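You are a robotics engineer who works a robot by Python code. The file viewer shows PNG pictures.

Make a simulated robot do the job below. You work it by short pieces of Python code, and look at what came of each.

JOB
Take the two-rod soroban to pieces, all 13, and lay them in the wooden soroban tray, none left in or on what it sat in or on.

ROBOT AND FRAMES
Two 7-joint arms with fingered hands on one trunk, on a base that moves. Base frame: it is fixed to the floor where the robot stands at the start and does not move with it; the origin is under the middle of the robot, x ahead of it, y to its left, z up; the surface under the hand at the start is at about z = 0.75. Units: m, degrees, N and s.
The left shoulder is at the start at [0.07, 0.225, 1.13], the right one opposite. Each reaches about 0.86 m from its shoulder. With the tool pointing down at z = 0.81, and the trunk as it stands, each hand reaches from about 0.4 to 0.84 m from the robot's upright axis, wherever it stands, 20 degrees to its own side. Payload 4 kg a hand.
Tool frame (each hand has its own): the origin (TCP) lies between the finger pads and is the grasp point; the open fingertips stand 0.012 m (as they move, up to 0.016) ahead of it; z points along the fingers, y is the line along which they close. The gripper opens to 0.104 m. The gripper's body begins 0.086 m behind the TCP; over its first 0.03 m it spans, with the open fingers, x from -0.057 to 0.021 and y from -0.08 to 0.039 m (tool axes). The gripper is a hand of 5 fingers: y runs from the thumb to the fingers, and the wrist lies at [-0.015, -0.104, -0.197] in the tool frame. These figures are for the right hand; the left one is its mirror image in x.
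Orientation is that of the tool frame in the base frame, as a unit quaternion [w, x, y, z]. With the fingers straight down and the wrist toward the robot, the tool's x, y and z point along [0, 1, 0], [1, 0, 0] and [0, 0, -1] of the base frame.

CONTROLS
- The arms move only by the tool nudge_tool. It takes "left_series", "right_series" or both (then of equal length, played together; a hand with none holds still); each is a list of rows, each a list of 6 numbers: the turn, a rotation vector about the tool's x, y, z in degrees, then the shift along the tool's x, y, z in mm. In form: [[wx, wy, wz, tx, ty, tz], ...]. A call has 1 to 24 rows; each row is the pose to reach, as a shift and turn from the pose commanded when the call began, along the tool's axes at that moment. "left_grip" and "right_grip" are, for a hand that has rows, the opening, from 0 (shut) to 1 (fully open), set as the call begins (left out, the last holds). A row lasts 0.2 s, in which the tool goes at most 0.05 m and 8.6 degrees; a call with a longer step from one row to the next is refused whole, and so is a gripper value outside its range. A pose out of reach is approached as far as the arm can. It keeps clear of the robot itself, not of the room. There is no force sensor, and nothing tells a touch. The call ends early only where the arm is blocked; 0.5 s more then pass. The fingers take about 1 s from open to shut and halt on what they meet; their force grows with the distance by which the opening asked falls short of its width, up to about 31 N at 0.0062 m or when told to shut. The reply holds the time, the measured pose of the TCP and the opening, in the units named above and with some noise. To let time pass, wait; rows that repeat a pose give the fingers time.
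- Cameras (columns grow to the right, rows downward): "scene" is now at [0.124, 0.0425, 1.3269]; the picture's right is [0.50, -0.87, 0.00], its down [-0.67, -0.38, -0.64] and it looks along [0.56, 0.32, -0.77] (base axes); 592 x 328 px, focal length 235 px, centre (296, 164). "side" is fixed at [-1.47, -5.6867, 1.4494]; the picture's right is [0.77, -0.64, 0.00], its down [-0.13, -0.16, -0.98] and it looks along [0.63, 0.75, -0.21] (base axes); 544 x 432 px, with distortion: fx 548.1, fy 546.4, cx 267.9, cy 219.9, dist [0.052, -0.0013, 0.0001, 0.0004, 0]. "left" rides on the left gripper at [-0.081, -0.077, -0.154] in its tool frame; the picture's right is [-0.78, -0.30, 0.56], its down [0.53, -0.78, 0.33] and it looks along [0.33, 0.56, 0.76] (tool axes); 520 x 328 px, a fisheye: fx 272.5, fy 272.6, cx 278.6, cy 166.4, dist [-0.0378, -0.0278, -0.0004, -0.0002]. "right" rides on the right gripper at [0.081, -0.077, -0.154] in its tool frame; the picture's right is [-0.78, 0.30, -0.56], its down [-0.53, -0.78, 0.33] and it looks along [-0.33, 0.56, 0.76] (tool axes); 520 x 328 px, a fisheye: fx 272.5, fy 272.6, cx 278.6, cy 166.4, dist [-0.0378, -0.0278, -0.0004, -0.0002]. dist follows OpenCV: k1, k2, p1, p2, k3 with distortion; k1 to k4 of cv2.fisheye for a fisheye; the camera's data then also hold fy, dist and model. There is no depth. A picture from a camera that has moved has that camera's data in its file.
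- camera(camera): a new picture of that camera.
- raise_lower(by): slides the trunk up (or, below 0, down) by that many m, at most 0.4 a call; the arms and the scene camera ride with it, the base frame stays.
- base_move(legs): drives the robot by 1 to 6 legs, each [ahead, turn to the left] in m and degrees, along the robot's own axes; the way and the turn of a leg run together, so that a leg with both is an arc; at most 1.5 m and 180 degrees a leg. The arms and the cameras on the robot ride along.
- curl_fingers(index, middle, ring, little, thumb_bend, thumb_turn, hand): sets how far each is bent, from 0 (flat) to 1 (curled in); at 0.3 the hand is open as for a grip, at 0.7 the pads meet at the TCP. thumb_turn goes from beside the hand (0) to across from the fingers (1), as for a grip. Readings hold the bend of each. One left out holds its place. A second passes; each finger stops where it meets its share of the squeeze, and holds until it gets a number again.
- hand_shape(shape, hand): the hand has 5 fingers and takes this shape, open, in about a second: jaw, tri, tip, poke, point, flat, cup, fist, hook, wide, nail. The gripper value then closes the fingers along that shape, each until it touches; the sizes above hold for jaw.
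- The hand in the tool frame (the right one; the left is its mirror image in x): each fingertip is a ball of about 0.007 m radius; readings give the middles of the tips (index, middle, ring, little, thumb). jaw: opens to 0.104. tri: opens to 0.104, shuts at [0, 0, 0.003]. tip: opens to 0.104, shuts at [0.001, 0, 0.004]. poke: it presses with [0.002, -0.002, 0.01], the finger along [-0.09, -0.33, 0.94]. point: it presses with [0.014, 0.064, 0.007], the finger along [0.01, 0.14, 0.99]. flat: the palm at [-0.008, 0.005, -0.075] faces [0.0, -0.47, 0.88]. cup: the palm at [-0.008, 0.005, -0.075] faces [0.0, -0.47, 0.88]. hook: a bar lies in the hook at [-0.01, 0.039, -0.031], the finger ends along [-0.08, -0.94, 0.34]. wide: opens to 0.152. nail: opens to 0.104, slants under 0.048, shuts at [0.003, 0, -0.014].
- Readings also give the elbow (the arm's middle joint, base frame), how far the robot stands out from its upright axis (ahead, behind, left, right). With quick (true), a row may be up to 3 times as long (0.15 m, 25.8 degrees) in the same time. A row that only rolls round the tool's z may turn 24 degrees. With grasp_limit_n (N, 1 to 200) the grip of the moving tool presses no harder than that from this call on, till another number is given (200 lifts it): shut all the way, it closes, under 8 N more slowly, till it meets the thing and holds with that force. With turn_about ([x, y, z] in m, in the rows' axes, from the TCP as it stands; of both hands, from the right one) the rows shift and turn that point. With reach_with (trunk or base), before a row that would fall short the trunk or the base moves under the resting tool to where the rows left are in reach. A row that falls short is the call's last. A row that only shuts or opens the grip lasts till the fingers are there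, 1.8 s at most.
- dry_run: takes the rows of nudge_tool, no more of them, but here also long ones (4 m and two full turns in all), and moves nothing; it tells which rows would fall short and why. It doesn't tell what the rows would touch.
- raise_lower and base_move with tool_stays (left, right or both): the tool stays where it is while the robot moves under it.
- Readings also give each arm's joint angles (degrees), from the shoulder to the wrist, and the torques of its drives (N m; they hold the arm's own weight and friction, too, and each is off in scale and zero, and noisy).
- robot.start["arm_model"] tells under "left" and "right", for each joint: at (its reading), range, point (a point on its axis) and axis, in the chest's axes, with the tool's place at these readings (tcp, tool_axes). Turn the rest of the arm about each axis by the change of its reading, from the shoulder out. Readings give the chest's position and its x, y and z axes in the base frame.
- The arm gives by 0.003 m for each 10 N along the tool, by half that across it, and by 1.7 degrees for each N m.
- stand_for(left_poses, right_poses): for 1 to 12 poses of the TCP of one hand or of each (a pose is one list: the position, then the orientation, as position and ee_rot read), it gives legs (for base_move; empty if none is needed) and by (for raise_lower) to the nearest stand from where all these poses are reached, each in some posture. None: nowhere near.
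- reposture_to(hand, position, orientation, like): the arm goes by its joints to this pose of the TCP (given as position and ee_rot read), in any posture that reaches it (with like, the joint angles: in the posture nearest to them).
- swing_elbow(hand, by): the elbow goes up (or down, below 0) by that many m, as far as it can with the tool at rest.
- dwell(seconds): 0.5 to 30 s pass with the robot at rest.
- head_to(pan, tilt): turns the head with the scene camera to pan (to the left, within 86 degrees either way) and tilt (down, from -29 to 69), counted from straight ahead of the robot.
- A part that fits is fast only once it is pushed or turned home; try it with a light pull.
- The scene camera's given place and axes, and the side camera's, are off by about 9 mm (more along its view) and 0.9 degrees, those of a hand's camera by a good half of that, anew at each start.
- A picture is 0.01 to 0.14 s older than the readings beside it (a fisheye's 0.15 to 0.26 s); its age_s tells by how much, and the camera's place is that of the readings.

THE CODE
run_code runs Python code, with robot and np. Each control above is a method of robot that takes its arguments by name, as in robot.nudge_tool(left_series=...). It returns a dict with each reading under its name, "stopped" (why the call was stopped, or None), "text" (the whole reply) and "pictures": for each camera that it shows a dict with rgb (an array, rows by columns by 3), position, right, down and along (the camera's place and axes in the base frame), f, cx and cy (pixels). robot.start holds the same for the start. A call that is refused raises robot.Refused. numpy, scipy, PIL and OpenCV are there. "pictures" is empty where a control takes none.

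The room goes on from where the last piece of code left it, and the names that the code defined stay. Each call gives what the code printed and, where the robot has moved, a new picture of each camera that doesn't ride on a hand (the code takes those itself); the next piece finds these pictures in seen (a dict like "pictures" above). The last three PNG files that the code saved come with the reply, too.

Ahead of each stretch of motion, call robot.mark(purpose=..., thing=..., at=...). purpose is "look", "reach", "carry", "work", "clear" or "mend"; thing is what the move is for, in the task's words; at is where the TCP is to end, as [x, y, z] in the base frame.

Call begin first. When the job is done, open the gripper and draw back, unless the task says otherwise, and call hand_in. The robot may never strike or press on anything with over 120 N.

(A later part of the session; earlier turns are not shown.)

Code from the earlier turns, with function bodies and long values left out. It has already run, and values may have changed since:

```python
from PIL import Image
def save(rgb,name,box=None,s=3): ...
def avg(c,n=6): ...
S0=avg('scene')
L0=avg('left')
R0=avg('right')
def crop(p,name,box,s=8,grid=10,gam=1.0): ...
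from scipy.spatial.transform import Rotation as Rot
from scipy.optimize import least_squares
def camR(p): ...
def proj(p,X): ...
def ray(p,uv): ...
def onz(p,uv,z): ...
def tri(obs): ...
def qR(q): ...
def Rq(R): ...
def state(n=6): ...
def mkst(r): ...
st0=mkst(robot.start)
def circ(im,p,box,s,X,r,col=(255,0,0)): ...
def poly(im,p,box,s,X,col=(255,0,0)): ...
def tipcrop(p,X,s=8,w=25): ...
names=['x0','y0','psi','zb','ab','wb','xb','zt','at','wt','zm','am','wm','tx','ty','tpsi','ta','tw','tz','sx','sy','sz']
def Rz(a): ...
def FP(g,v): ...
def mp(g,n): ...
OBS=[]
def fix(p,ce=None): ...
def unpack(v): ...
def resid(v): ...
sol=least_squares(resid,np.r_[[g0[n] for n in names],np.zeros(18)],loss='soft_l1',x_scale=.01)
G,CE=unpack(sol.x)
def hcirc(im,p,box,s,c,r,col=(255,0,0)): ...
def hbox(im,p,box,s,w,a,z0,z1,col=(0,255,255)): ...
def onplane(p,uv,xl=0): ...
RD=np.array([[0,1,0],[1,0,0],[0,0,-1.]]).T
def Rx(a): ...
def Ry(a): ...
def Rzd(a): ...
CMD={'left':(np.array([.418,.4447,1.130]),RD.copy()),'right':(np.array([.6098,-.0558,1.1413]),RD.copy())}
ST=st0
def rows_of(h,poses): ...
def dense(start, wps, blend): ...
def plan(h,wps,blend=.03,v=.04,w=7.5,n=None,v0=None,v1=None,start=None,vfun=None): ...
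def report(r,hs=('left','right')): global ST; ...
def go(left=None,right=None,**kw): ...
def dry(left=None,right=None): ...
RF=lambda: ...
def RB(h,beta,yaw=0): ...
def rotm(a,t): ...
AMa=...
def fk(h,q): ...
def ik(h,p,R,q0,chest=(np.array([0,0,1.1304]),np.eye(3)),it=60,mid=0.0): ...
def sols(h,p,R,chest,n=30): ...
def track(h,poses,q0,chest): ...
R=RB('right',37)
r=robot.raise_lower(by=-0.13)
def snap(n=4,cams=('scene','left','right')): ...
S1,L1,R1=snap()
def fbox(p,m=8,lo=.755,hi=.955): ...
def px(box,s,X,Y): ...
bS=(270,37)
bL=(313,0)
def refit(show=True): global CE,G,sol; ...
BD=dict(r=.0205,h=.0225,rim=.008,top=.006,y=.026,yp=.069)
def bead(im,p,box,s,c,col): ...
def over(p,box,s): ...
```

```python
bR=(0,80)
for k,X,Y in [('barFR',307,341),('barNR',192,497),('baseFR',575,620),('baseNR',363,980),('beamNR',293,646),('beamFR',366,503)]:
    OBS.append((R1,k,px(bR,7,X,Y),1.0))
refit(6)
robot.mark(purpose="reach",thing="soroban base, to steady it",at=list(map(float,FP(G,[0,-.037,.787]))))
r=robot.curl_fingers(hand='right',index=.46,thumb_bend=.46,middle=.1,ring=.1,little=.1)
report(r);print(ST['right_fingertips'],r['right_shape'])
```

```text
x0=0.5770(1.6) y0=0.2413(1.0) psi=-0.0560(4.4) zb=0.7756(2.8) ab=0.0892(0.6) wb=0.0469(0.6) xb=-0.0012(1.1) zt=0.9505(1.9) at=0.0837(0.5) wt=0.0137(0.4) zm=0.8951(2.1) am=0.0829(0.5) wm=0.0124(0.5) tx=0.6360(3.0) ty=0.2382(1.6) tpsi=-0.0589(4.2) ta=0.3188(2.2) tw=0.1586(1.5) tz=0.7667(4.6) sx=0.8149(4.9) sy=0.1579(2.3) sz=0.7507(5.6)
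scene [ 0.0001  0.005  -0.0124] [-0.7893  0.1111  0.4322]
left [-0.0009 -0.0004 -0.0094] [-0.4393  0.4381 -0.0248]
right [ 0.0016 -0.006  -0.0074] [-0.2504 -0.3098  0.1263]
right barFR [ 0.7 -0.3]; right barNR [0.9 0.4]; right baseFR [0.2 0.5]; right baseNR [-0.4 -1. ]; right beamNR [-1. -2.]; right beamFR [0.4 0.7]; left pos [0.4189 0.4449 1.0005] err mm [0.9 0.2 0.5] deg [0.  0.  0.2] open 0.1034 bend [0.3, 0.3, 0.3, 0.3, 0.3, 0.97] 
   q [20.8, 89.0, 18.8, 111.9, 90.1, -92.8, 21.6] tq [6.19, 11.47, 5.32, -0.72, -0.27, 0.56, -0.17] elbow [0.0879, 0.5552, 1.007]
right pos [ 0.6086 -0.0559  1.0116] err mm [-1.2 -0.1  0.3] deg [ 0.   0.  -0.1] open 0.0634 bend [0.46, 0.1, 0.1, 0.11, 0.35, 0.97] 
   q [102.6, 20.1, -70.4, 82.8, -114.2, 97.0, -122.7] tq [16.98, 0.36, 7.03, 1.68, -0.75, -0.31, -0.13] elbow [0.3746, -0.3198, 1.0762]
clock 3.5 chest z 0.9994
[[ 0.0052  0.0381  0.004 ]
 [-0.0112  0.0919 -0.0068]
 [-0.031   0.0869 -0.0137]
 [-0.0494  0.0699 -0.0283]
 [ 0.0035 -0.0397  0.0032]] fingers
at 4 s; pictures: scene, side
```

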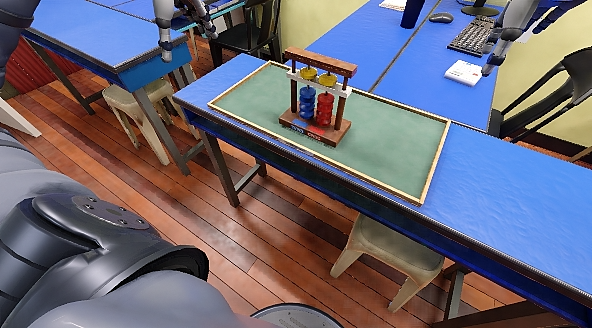

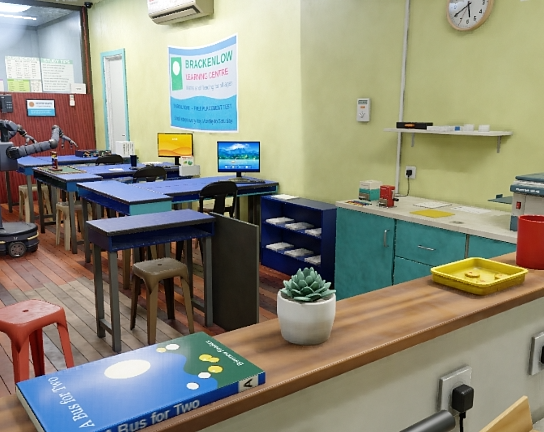

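```python
def tcp_for(P_,R,m): return np.array(P_)-R@np.array(m)
mR=(ST['right_fingertips'][0]+ST['right_fingertips'][4])/2
Rs=RB('right',48)
print('tips rel mid',(ST['right_fingertips']-mR)@Rs.T@RF())
Rtop=RF()@RD
preR=(tcp_for(FP(G,[0,-.112,.862]),Rs,mR),Rs);preL=(FP(G,[0,-.008,.99]),Rtop)
pr=plan('right',[preR]);pl=plan('left',[preL],n=len(pr))
print(len(pr))
dry(left=pl+[(FP(G,[0,-.008,.946]),Rtop)],right=pr+[(tcp_for(FP(G,[0,-.04,.7826]),Rs,mR),Rs)]);
```

```text
tips rel mid [[ 0.0389  0.0009  0.0003]
 [ 0.0927 -0.0185 -0.0027]
 [ 0.0877 -0.0378 -0.0108]
 [ 0.0707 -0.0613 -0.0123]
 [-0.0389 -0.0009 -0.0003]]
8
every row is in reach
left fingertips at the last pose, as now bent (base frame): [[0.634, 0.224, 0.942], [0.636, 0.241, 0.941], [0.638, 0.258, 0.945], [0.636, 0.273, 0.964], [0.518, 0.237, 0.943]]
right fingertips at the last pose, as now bent (base frame): [[0.614, 0.201, 0.783], [0.666, 0.178, 0.78], [0.66, 0.159, 0.772], [0.642, 0.136, 0.771], [0.535, 0.203, 0.783]]
at 4 s; pictures: scene, side
```

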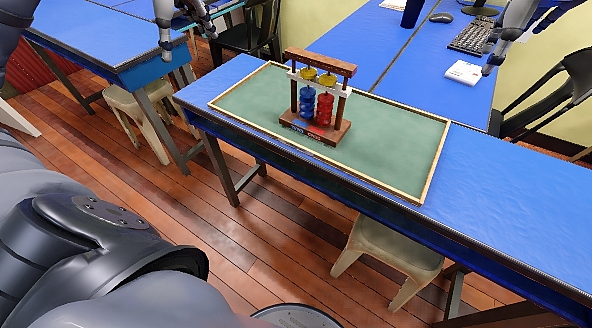

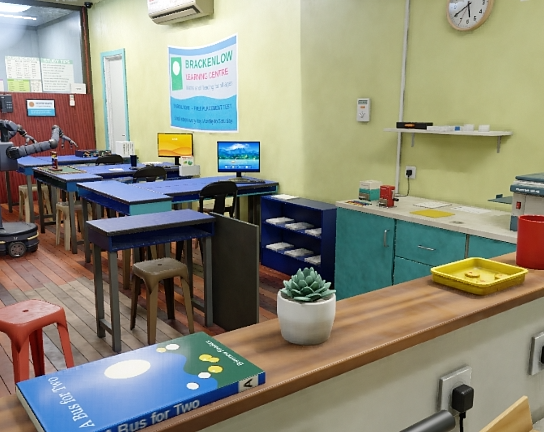

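```python
robot.mark(purpose="reach",thing="top bar of the soroban, the other hand steadying its base",at=list(map(float,FP(G,[0,-.008,.946]))))
pr=plan('right',[preR],n=10);pl=plan('left',[preL],n=10)
go(left=pl,right=pr,left_grip=.55)
S2,L2,R2=snap()
crop(S2,'a.png',(230,0,450,170),5,gam=.8)
crop(L2,'b.png',(150,0,520,328),3,grid=20,gam=.8)
crop(R2,'c.png',(0,0,400,328),3,grid=20,gam=.8);
```

```text
left pos [0.5783 0.2344 0.9891] err mm [ 1.7  1.  -0.9] deg [-0.1  0.1 -0. ] open 0.0564 bend [0.48, 0.48, 0.48, 0.48, 0.49, 1.0] 
   q [-34.1, 137.7, 45.6, 98.8, 102.7, -56.1, 44.3] tq [12.51, 4.02, 5.37, -3.79, -0.31, 0.29, -0.2] elbow [0.2233, 0.4367, 1.2019]
right pos [0.571  0.1245 0.8628] err mm [-0.2  0.7  1. ] deg [-0.1 -0.3  0.1] open 0.0734 bend [0.46, 0.1, 0.1, 0.1, 0.11, 0.98] 
   q [72.8, 16.3, -69.8, 100.0, -139.1, 65.7, -81.5] tq [16.85, -0.21, 7.35, 4.04, -0.73, -0.55, -0.15] elbow [0.3786, -0.3002, 0.9123]
clock 6.2 chest z 0.9998
at 6 s; pictures: scene, side, a.png, b.png, c.png
```

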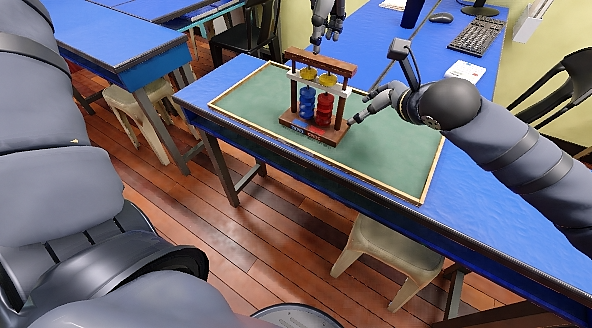

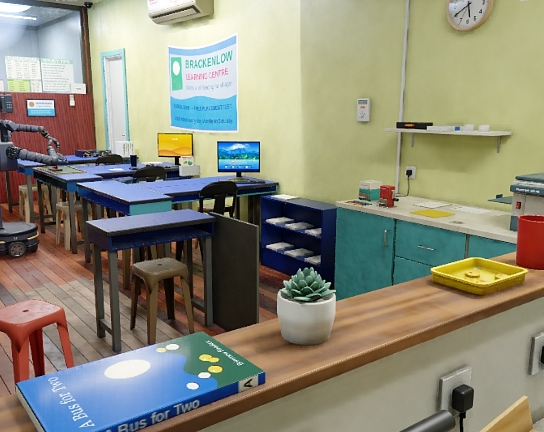

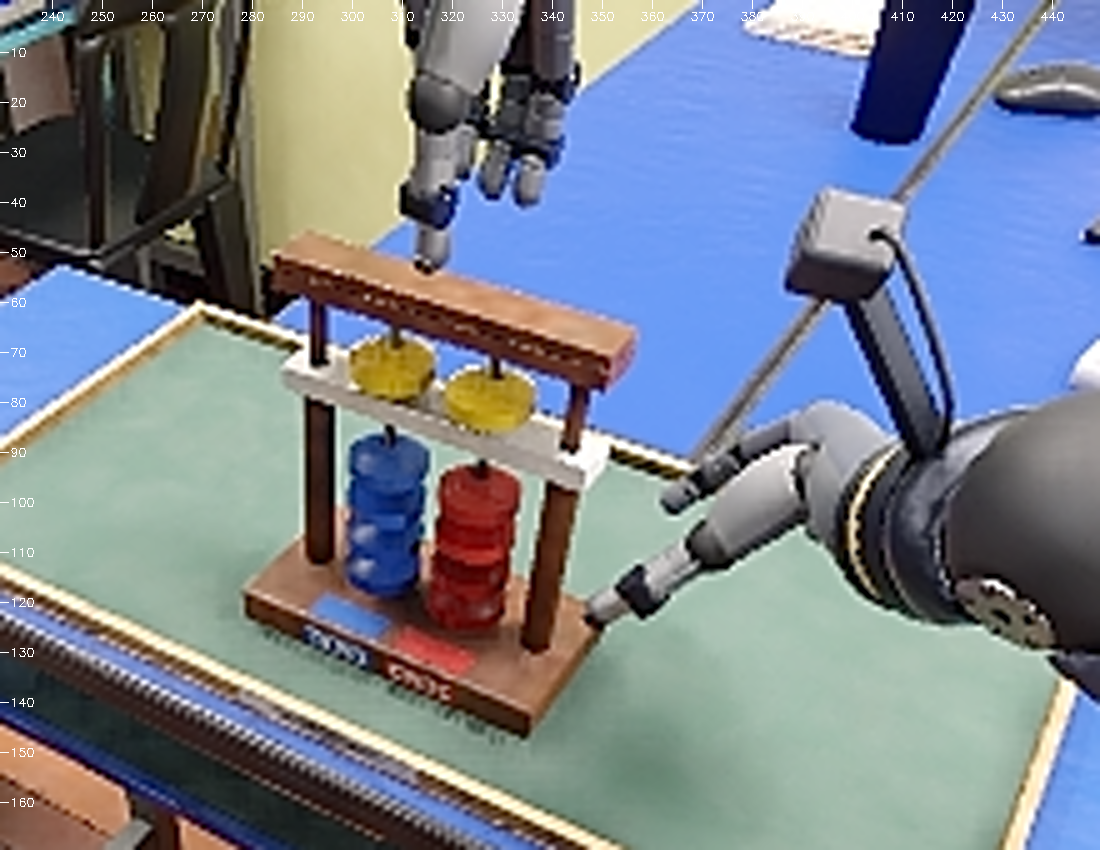

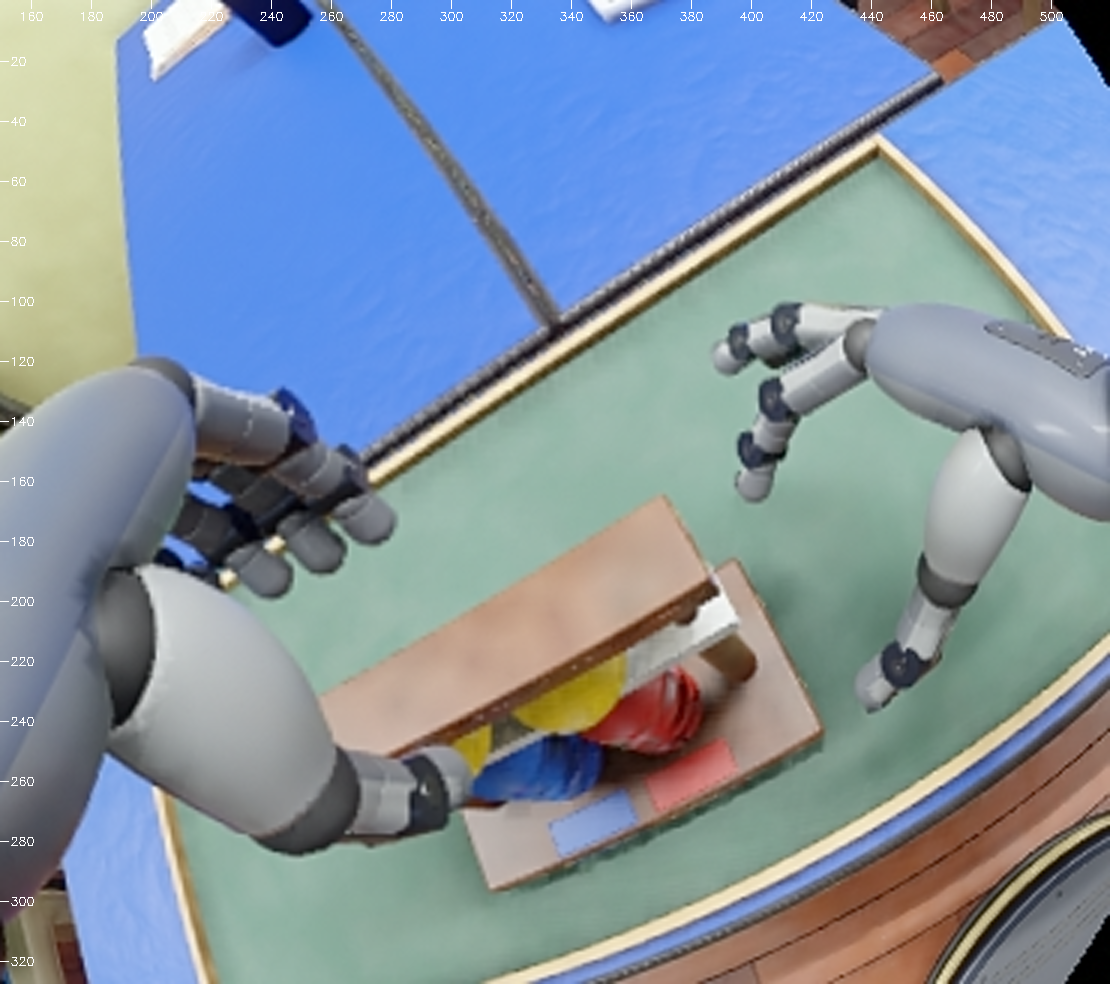

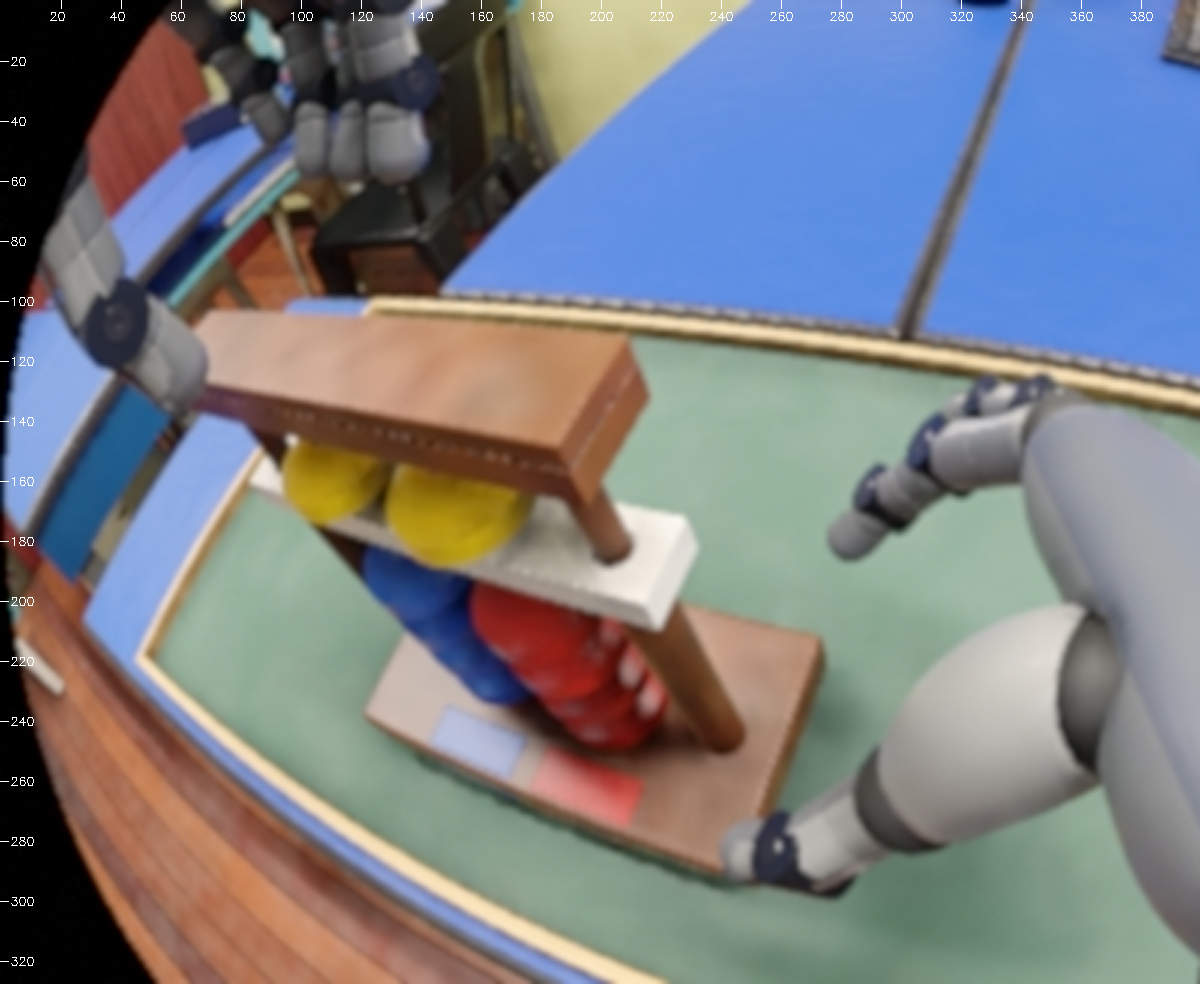

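```python
print(ST['right_fingertips'],ST['left_fingertips'])
def ov2(p,box,s,name=None,tips=True,gam=.75,model=None):
    pf=fix(p);im=crop(pf,None,box,s,grid=10 if s>4 else 20,gam=gam)
    if model: model(im,pf,box,s)
    if tips:
        for h in ('left','right'):
            for i in (0,1,4): circ(im,pf,box,s,p['st'][h+'_tips'][i],.007,(255,0,255))
    if name: Image.fromarray(im).save(name)
    return im
ov2(L2,(235,100,465,310),5,'a.png');ov2(R2,(40,30,300,310),4,'b.png');ov2(S2,(270,20,420,155),8,'c.png');
```

```text
[[ 0.0064  0.0374  0.0041]
 [-0.0112  0.0919 -0.0068]
 [-0.031   0.0869 -0.0137]
 [-0.0493  0.071  -0.0303]
 [ 0.0028 -0.0496  0.0021]] [[-0.0059  0.0352  0.0045]
 [ 0.0112  0.0363  0.0035]
 [ 0.0279  0.0358  0.0004]
 [ 0.0429  0.0385 -0.0125]
 [ 0.0003 -0.0356  0.0029]]
at 6 s; pictures: a.png, b.png, c.png
```

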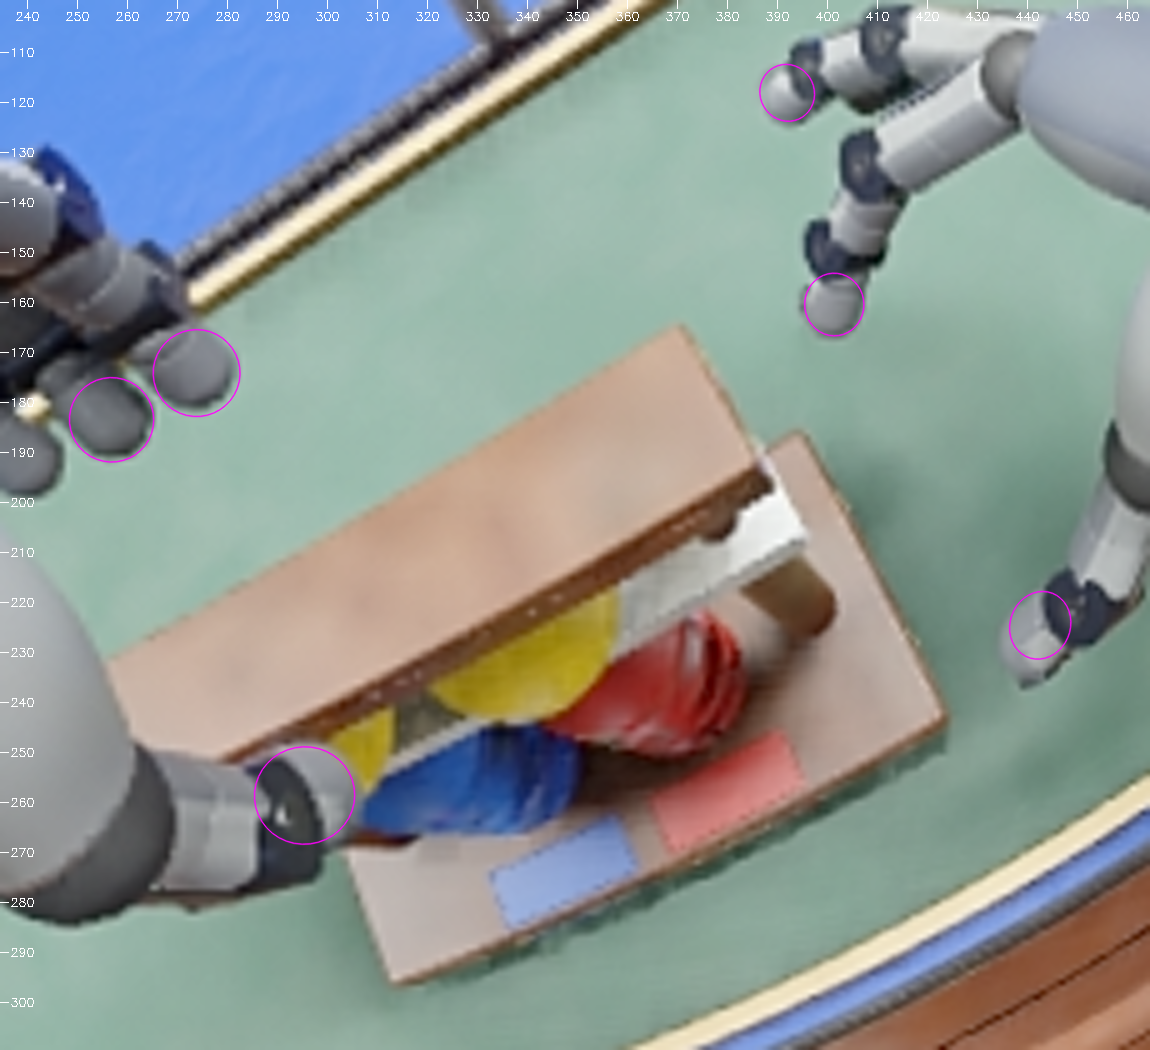

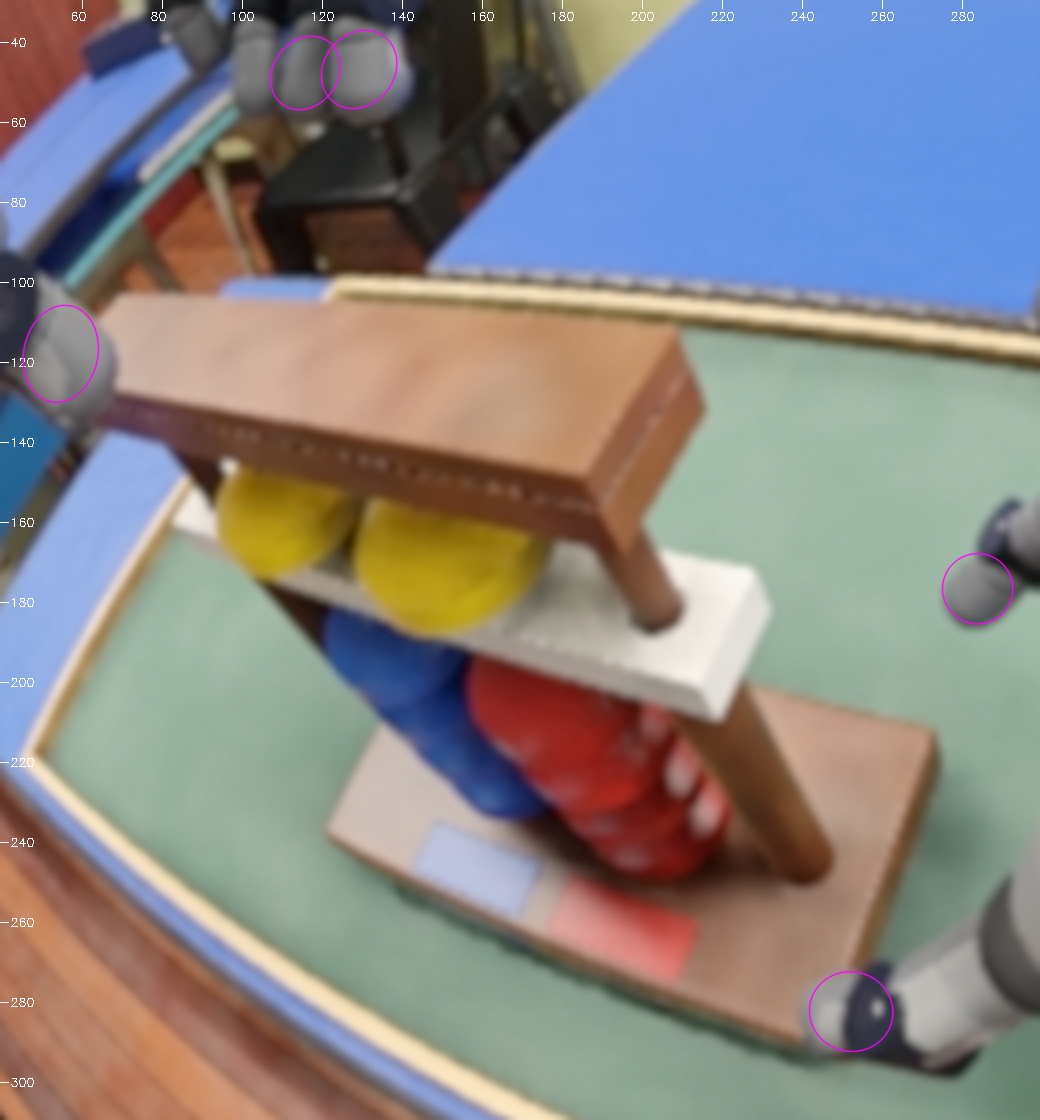

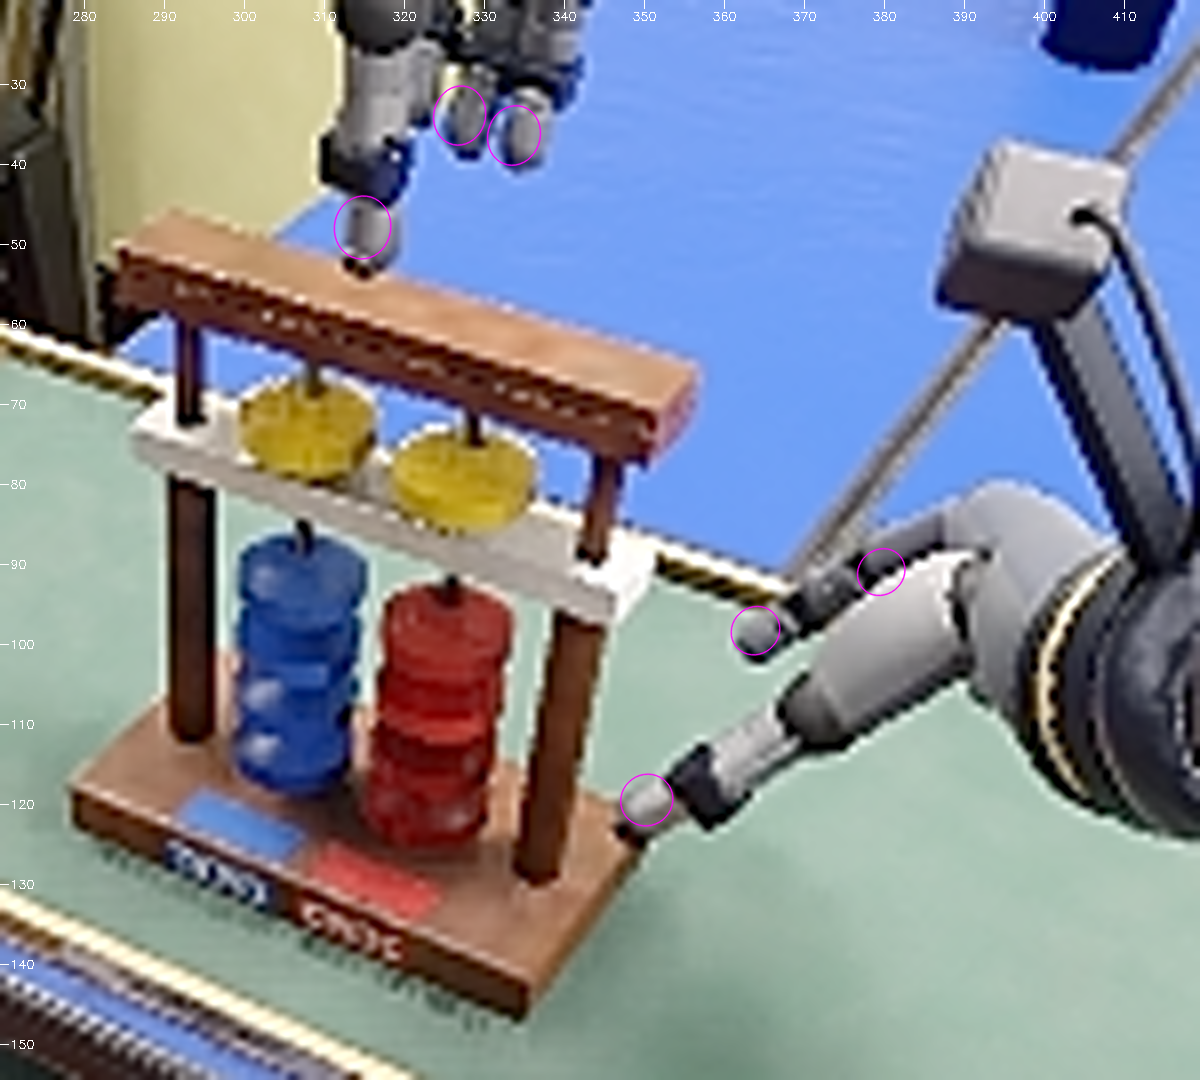

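```python
b=(235,100)
for k,X,Y in [('barFR',681,323),('barNR',760,462),('baseFR',803,429),('baseNR',947,715),('baseNL',393,983),('beamNR',806,535)]:
    OBS.append((L2,k,px(b,5,X,Y),.7))
for k,X,Y in [('trayFR',879,134),('seam',558,326)]: OBS.append((L2,k,px((150,0),3,X,Y),1.))
for X_,X,Y in [(L2['st']['left_tips'][0],193,371),(L2['st']['left_tips'][1],110,417),(L2['st']['right_tips'][0],833,307),(L2['st']['right_tips'][1],785,97)]:
    OBS.append((L2,X_,px(b,5,X,Y),1.5))
b=(40,30)
for k,X,Y in [('barFR',679,328),('barNR',583,478),('barFL',122,293),('baseFR',935,732),('baseNL',325,827),('beamFR',753,568),('beamNR',703,683),('beamNL',171,515)]:
    OBS.append((R2,k,px(b,4,X,Y),1.))
for k,X,Y in [('trayNL',136,660),('trayFL',371,297),('seam',906,336)]: OBS.append((R2,k,px((0,0),3,X,Y),1.))
OBS.append((R2,R2['st']['right_tips'][0],px(b,4,975,594),1.5))
OBS.append((S2,S2['st']['right_tips'][0],px((270,20),8,757,636),.8))
OBS.append((S2,S2['st']['left_tips'][0],px((270,20),8,520,140),.8))
OBS=[(p,k,uv,(s*2 if (not isinstance(k,str)) and p in (S0,L0,R0) else s)) if False else (p,k,uv,s) for p,k,uv,s in OBS]
OBS=[(p,k,uv,s*2 if (not isinstance(k,str) and any(p is q for q in (S0,L0,R0))) else s) for p,k,uv,s in OBS]
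refit(26)
r=robot.curl_fingers(hand='right',thumb_bend=.46)
report(r,['right']);print(ST['right_fingertips']);print(r['text'][:200])
```

```text
x0=0.5768(1.1) y0=0.2422(0.7) psi=-0.0544(3.2) zb=0.7789(1.5) ab=0.0891(0.4) wb=0.0465(0.4) xb=-0.0010(0.8) zt=0.9526(1.1) at=0.0834(0.3) wt=0.0138(0.3) zm=0.8980(1.2) am=0.0822(0.4) wm=0.0122(0.4) tx=0.6355(2.0) ty=0.2392(1.4) tpsi=-0.0566(2.9) ta=0.3185(1.7) tw=0.1586(1.1) tz=0.7694(2.8) sx=0.8174(3.9) sy=0.1596(1.4) sz=0.7501(4.3)
scene [-0.0001  0.0041 -0.0114] [-0.6689  0.1019  0.3402]
left [ 0.0007 -0.0014 -0.012 ] [-0.6704  0.1142 -0.3922]
right [ 0.0014 -0.0065 -0.0109] [-0.1759 -0.1399  0.154 ]
left barFR [0.3 0.1]; left barNR [0.2 0.4]; left baseFR [-0.1  0.3]; left baseNR [ 0.4 -0.4]; left baseNL [1.5 0.3]; left beamNR [ 0.1 -1.1]; left trayFR [-0.9 -0.5]; left seam [-0.2  0.3]; left tip [0.2 0.4]; left tip [-0.   0.3]; left tip [-0.5  0.2]; left tip [ 0.2 -0.1]; right barFR [-0.3 -0.2]; right barNR [-0.5 -0.4]; right barFL [0.2 0.8]; right baseFR [0.6 0.1]; right baseNL [0.1 2.2]; right beamFR [1.6 0.3]; right beamNR [-0.1  1. ]; right beamNL [0.2 2.3]; right trayNL [-0.7 -0.2]; right trayFL [0.5 0.3]; right seam [ 0.2 -0.4]; right tip [-0.2 -0.5]; scene tip [0.  0.2]; scene tip [-0.4  0.3]; right pos [0.5714 0.1242 0.8628] err mm [0.2 0.4 1. ] deg [-0.1 -0.2 -0. ] open 0.071 bend [0.46, 0.1, 0.1, 0.1, 0.33, 0.98] 
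   q [72.8, 16.4, -69.8, 100.0, -139.1, 65.8, -81.5] tq [16.08, -0.39, 7.22, 4.35, -0.74, -0.71, -0.19] elbow [0.3786, -0.3002, 0.9123]
clock 7.4 chest z 0.9998
[[ 0.0064  0.0374  0.0041]
 [-0.0112  0.0919 -0.0068]
 [-0.031   0.0869 -0.0137]
 [-0.0493  0.071  -0.0303]
 [ 0.0021 -0.0481  0.0028]]
clock: 7.4
left_position: [0.5784, 0.2344, 0.989]
left_ee_rot: [0.0, 0.727, 0.687, -0.001]
left_opening: 0.0564
left_shape: jaw
left_bend: [0.48, 0.48, 0.48, 0.48, 0.49, 1.0]
left_fingertips: [[-0.005
at 7 s; pictures: scene, side
```

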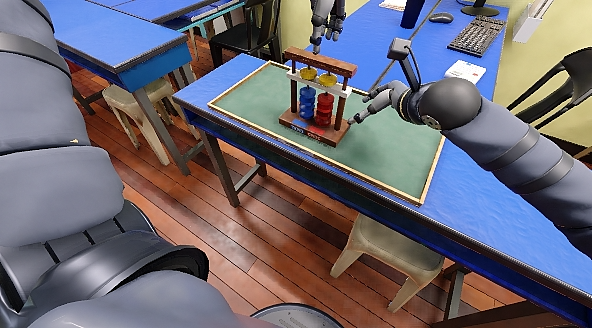

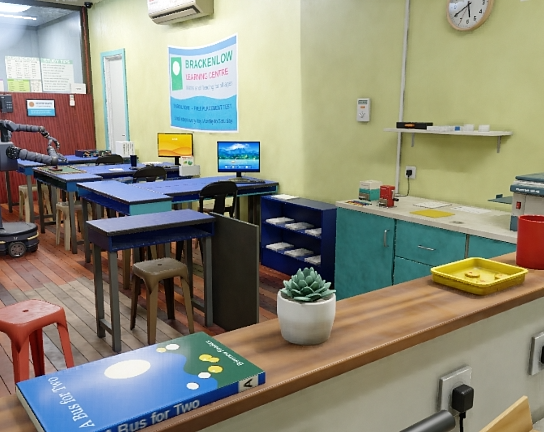

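```python
r=robot.curl_fingers(hand='right',thumb_bend=.46,thumb_turn=1.0)
report(r,['right']);print(ST['right_fingertips'])
def fix(p,ce=None):
    e=(ce or CE)[p['cam']];R=camR(p);q=dict(p)
    q['position']=p['position']+R@e[:3];R2_=R@Rot.from_rotvec(e[3:6]).as_matrix()
    q['right'],q['down'],q['along']=R2_.T
    if len(e)>6:
        q['f']=p['f']*(1+e[6]);q['cx']=p['cx']+100*e[7];q['cy']=p['cy']+100*e[8]
        if 'fy' in p: q['fy']=p['fy']*(1+e[6])
    return q
def unpack(v):
    g=dict(zip(names,v));n=len(names)
    return g,{c:v[n+9*i:n+9*i+9] for i,c in enumerate(['scene','left','right'])}
def resid(v):
    g,ce=unpack(v);r=[];cache={}
    for p,k,uv,s in OBS:
        X=mp(g,k) if isinstance(k,str) else k
        if id(p) not in cache: cache[id(p)]=fix(p,ce)
        r+=list((proj(cache[id(p)],X)[0]-uv)/s)
    for c,(sp,sr) in {'scene':(.006,.6),'left':(.003,.35),'right':(.003,.35)}.items():
        r+=list(ce[c][:3]/[sp,sp,2*sp])+list(np.degrees(ce[c][3:6])/sr)+list(ce[c][6:]/[.007,.01,.01])
    r.append((g['sz']-.75)/.01)
    return np.array(r)
n=len(names);sol.x=np.r_[sol.x[:n],np.concatenate([np.r_[sol.x[n+6*i:n+6*i+6],0,0,0] for i in range(3)])]
def refit(show=0):
    global G,CE,sol
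    sol=least_squares(resid,sol.x,loss='soft_l1',x_scale=.01)
    G,CE=unpack(sol.x);sd=np.sqrt(np.diag(np.linalg.inv(sol.jac.T@sol.jac)))
    print('cost',round(sol.cost,1),' '.join(f'{n}={G[n]:.4f}({s*1000:.1f})' for n,s in zip(names,sd)))
    for c in CE: print(c,CE[c][:3],np.degrees(CE[c][3:6]),CE[c][6:])
    if show:
        for (p,k,uv,s),r in list(zip(OBS,sol.fun[:2*len(OBS)].reshape(-1,2)))[-show:]: print(p['cam'],k if isinstance(k,str) else 'tip',np.round(r*s,1),end='; ')
refit(26)
```

```text
right pos [0.5714 0.1242 0.8628] err mm [0.2 0.4 1. ] deg [-0.1 -0.2 -0. ] open 0.073 bend [0.46, 0.1, 0.1, 0.1, 0.11, 1.0] 
   q [72.8, 16.4, -69.8, 100.0, -139.1, 65.8, -81.5] tq [16.21, -1.18, 7.74, 4.32, -0.84, -0.66, -0.09] elbow [0.3786, -0.3002, 0.9123]
clock 8.3 chest z 0.9998
[[ 0.0064  0.0374  0.0041]
 [-0.0112  0.0919 -0.0068]
 [-0.031   0.0869 -0.0137]
 [-0.0493  0.071  -0.0303]
 [-0.0019 -0.0489  0.0037]]
cost 43.9 x0=0.5764(1.1) y0=0.2420(0.7) psi=-0.0548(3.2) zb=0.7793(1.5) ab=0.0891(0.4) wb=0.0465(0.4) xb=-0.0011(0.8) zt=0.9530(1.2) at=0.0834(0.3) wt=0.0138(0.3) zm=0.8983(1.2) am=0.0822(0.4) wm=0.0122(0.4) tx=0.6350(2.0) ty=0.2391(1.4) tpsi=-0.0567(2.9) ta=0.3187(1.8) tw=0.1587(1.1) tz=0.7696(2.8) sx=0.8174(4.0) sy=0.1593(1.4) sz=0.7499(4.4)
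scene [-0.0003  0.0038 -0.0111] [-0.6606  0.0505  0.3465] [-0.0021 -0.0021 -0.0022]
left [ 0.0007 -0.0015 -0.0124] [-0.4467  0.0602 -0.4442] [-0.0011 -0.0017 -0.0122]
right [ 0.001  -0.0066 -0.0108] [-0.164  -0.01    0.1534] [-0.0022  0.0012 -0.0024]
left barFR [0.4 0.2]; left barNR [0.2 0.5]; left baseFR [-0.1  0.3]; left baseNR [ 0.3 -0.4]; left baseNL [1.4 0.2]; left beamNR [ 0.1 -1. ]; left trayFR [-0.8 -0.5]; left seam [-0.1  0.2]; left tip [0.2 0.3]; left tip [0.1 0.1]; left tip [-0.7  0.1]; left tip [ 0.1 -0.1]; right barFR [-0.3 -0.2]; right barNR [-0.5 -0.4]; right barFL [0.1 0.7]; right baseFR [0.4 0.1]; right baseNL [-0.   2.2]; right beamFR [1.6 0.3]; right beamNR [-0.1  1.2]; right beamNL [0.1 2.2]; right trayNL [-0.6 -0.2]; right trayFL [0.3 0.3]; right seam [ 0.1 -0.4]; right tip [-0.2 -0.7]; scene tip [0.  0.2]; scene tip [-0.5  0.4];
at 8 s; pictures: scene, side
```

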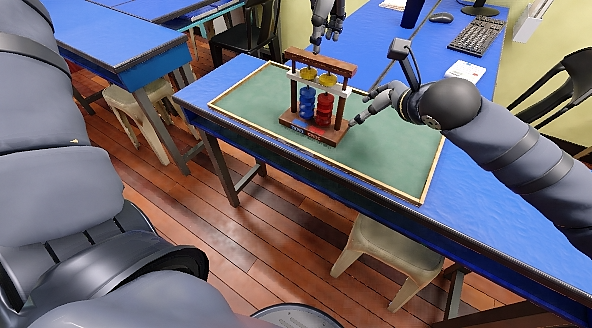

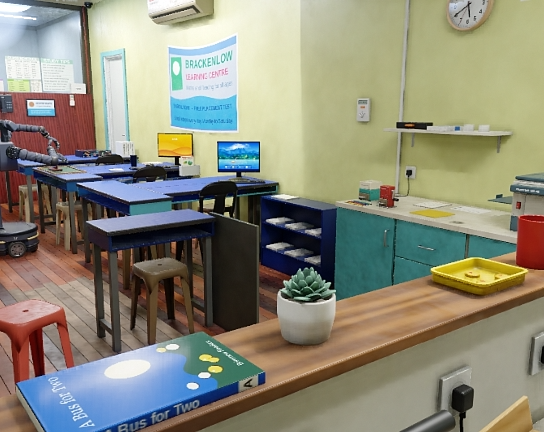

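```python
r=robot.curl_fingers(hand='right',thumb_bend=.54,thumb_turn=.96)
report(r,['right']);print(ST['right_fingertips'])
S2b,L2b,R2b=snap()
i1=ov2(L2,(380,95,520,250),5);i2=ov2(L2b,(380,95,520,250),5)
Image.fromarray(np.hstack([i1,i2])).save('a.png')
```

```text
right pos [0.5714 0.1242 0.8628] err mm [0.2 0.4 1. ] deg [-0.1 -0.2 -0. ] open 0.0662 bend [0.46, 0.1, 0.1, 0.1, 0.33, 0.99] 
   q [72.8, 16.4, -69.8, 100.0, -139.1, 65.8, -81.5] tq [16.37, -1.04, 7.8, 4.06, -0.77, -0.6, -0.15] elbow [0.3786, -0.3002, 0.9123]
clock 9.2 chest z 0.9998
[[ 0.0064  0.0374  0.0041]
 [-0.0112  0.0919 -0.0068]
 [-0.031   0.0869 -0.0137]
 [-0.0493  0.071  -0.0303]
 [ 0.0038 -0.0432  0.0045]]
at 9 s; pictures: scene, side, a.png
```

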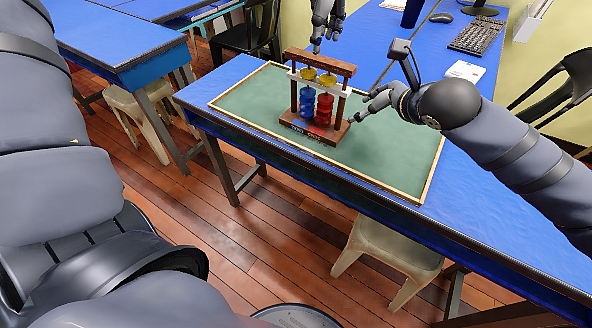

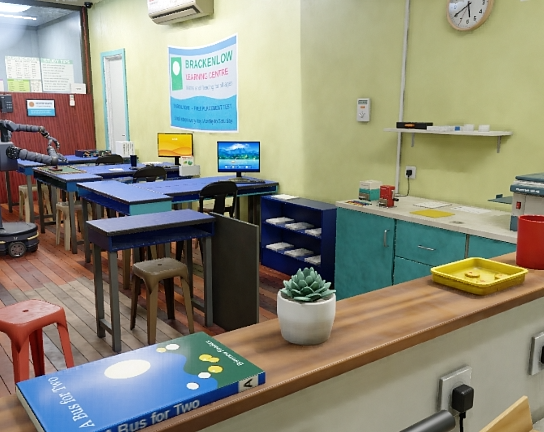

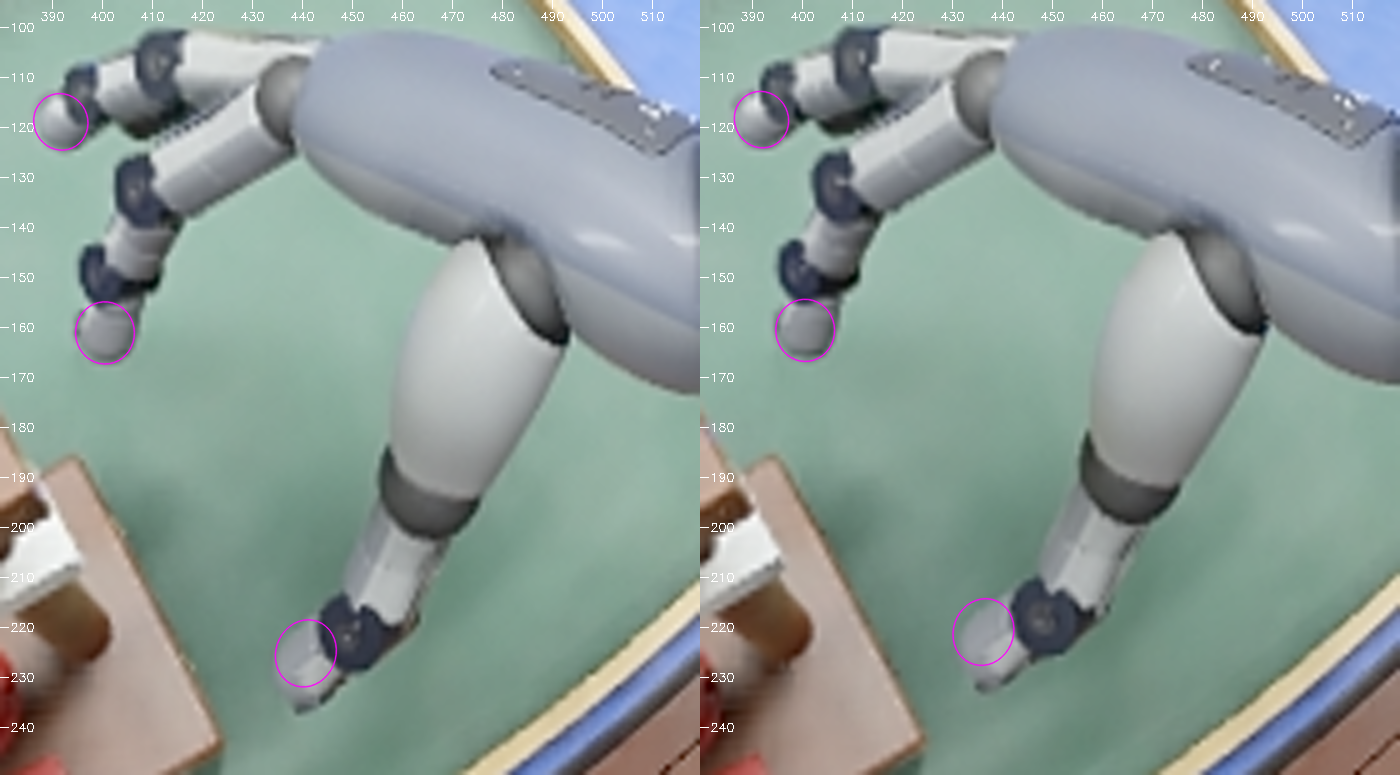

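```python
def err(h): return ST[h+'_position']-CMD[h][0]
mR=(ST['right_fingertips'][0]+ST['right_fingertips'][4])/2
Rs=RB('right',48);Rtop=RF()@RD
print('tips rel mid',(ST['right_fingertips']-mR)@Rs.T@RF())
tR=tcp_for(FP(G,[-.0005,-.040,G['zb']+.0075]),Rs,mR)-err('right')
tL=FP(G,[0,-.008,G['zt']-.004])-err('left')
pr=plan('right',[(tR+[0,-.008,.014],Rs),(tR,Rs)],blend=.008,v=.03,v1=.003);pl=plan('left',[(tL,Rtop)],n=len(pr),v=.02)
print(len(pr))
go(left=pl,right=pr)
print(ST['right_fingertips'])
S3,L3,R3=snap()
ov2(L3,(200,100,500,320),4,'a.png');ov2(R3,(100,20,400,328),4,'b.png');ov2(S3,(270,20,420,155),8,'c.png');
```

```text
tips rel mid [[ 0.0403  0.0008  0.001 ]
 [ 0.0948 -0.0195 -0.0027]
 [ 0.0898 -0.0389 -0.0108]
 [ 0.0739 -0.0636 -0.0107]
 [-0.0403 -0.0008 -0.001 ]]
6
left pos [0.5749 0.2339 0.9484] err mm [ 0.7  0.9 -1.6] deg [-0.1  0.1 -0.3] open 0.0564 bend [0.48, 0.48, 0.48, 0.48, 0.49, 1.0] 
   q [-35.8, 136.8, 42.7, 103.4, 97.4, -51.5, 49.3] tq [12.85, 4.78, 5.66, -3.78, -0.36, 0.34, -0.22] elbow [0.2317, 0.4409, 1.1917]
right pos [0.5768 0.1943 0.7884] err mm [ 0.7 -0.7  2.9] deg [ 0.1 -0.   0.1] open 0.069 bend [0.46, 0.1, 0.1, 0.1, 0.33, 0.96] 
   q [67.5, 5.5, -75.7, 87.4, -149.2, 58.8, -78.0] tq [13.88, -2.7, 4.99, 4.95, -0.28, -0.05, -0.42] elbow [0.378, -0.2353, 0.8772]
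clock 10.9 chest z 0.9999
[[ 0.0064  0.0374  0.0041]
 [-0.0112  0.0919 -0.0068]
 [-0.031   0.0869 -0.0137]
 [-0.0493  0.071  -0.0303]
 [ 0.0063 -0.0445  0.0042]]
at 11 s; pictures: scene, side, a.png, b.png, c.png
```

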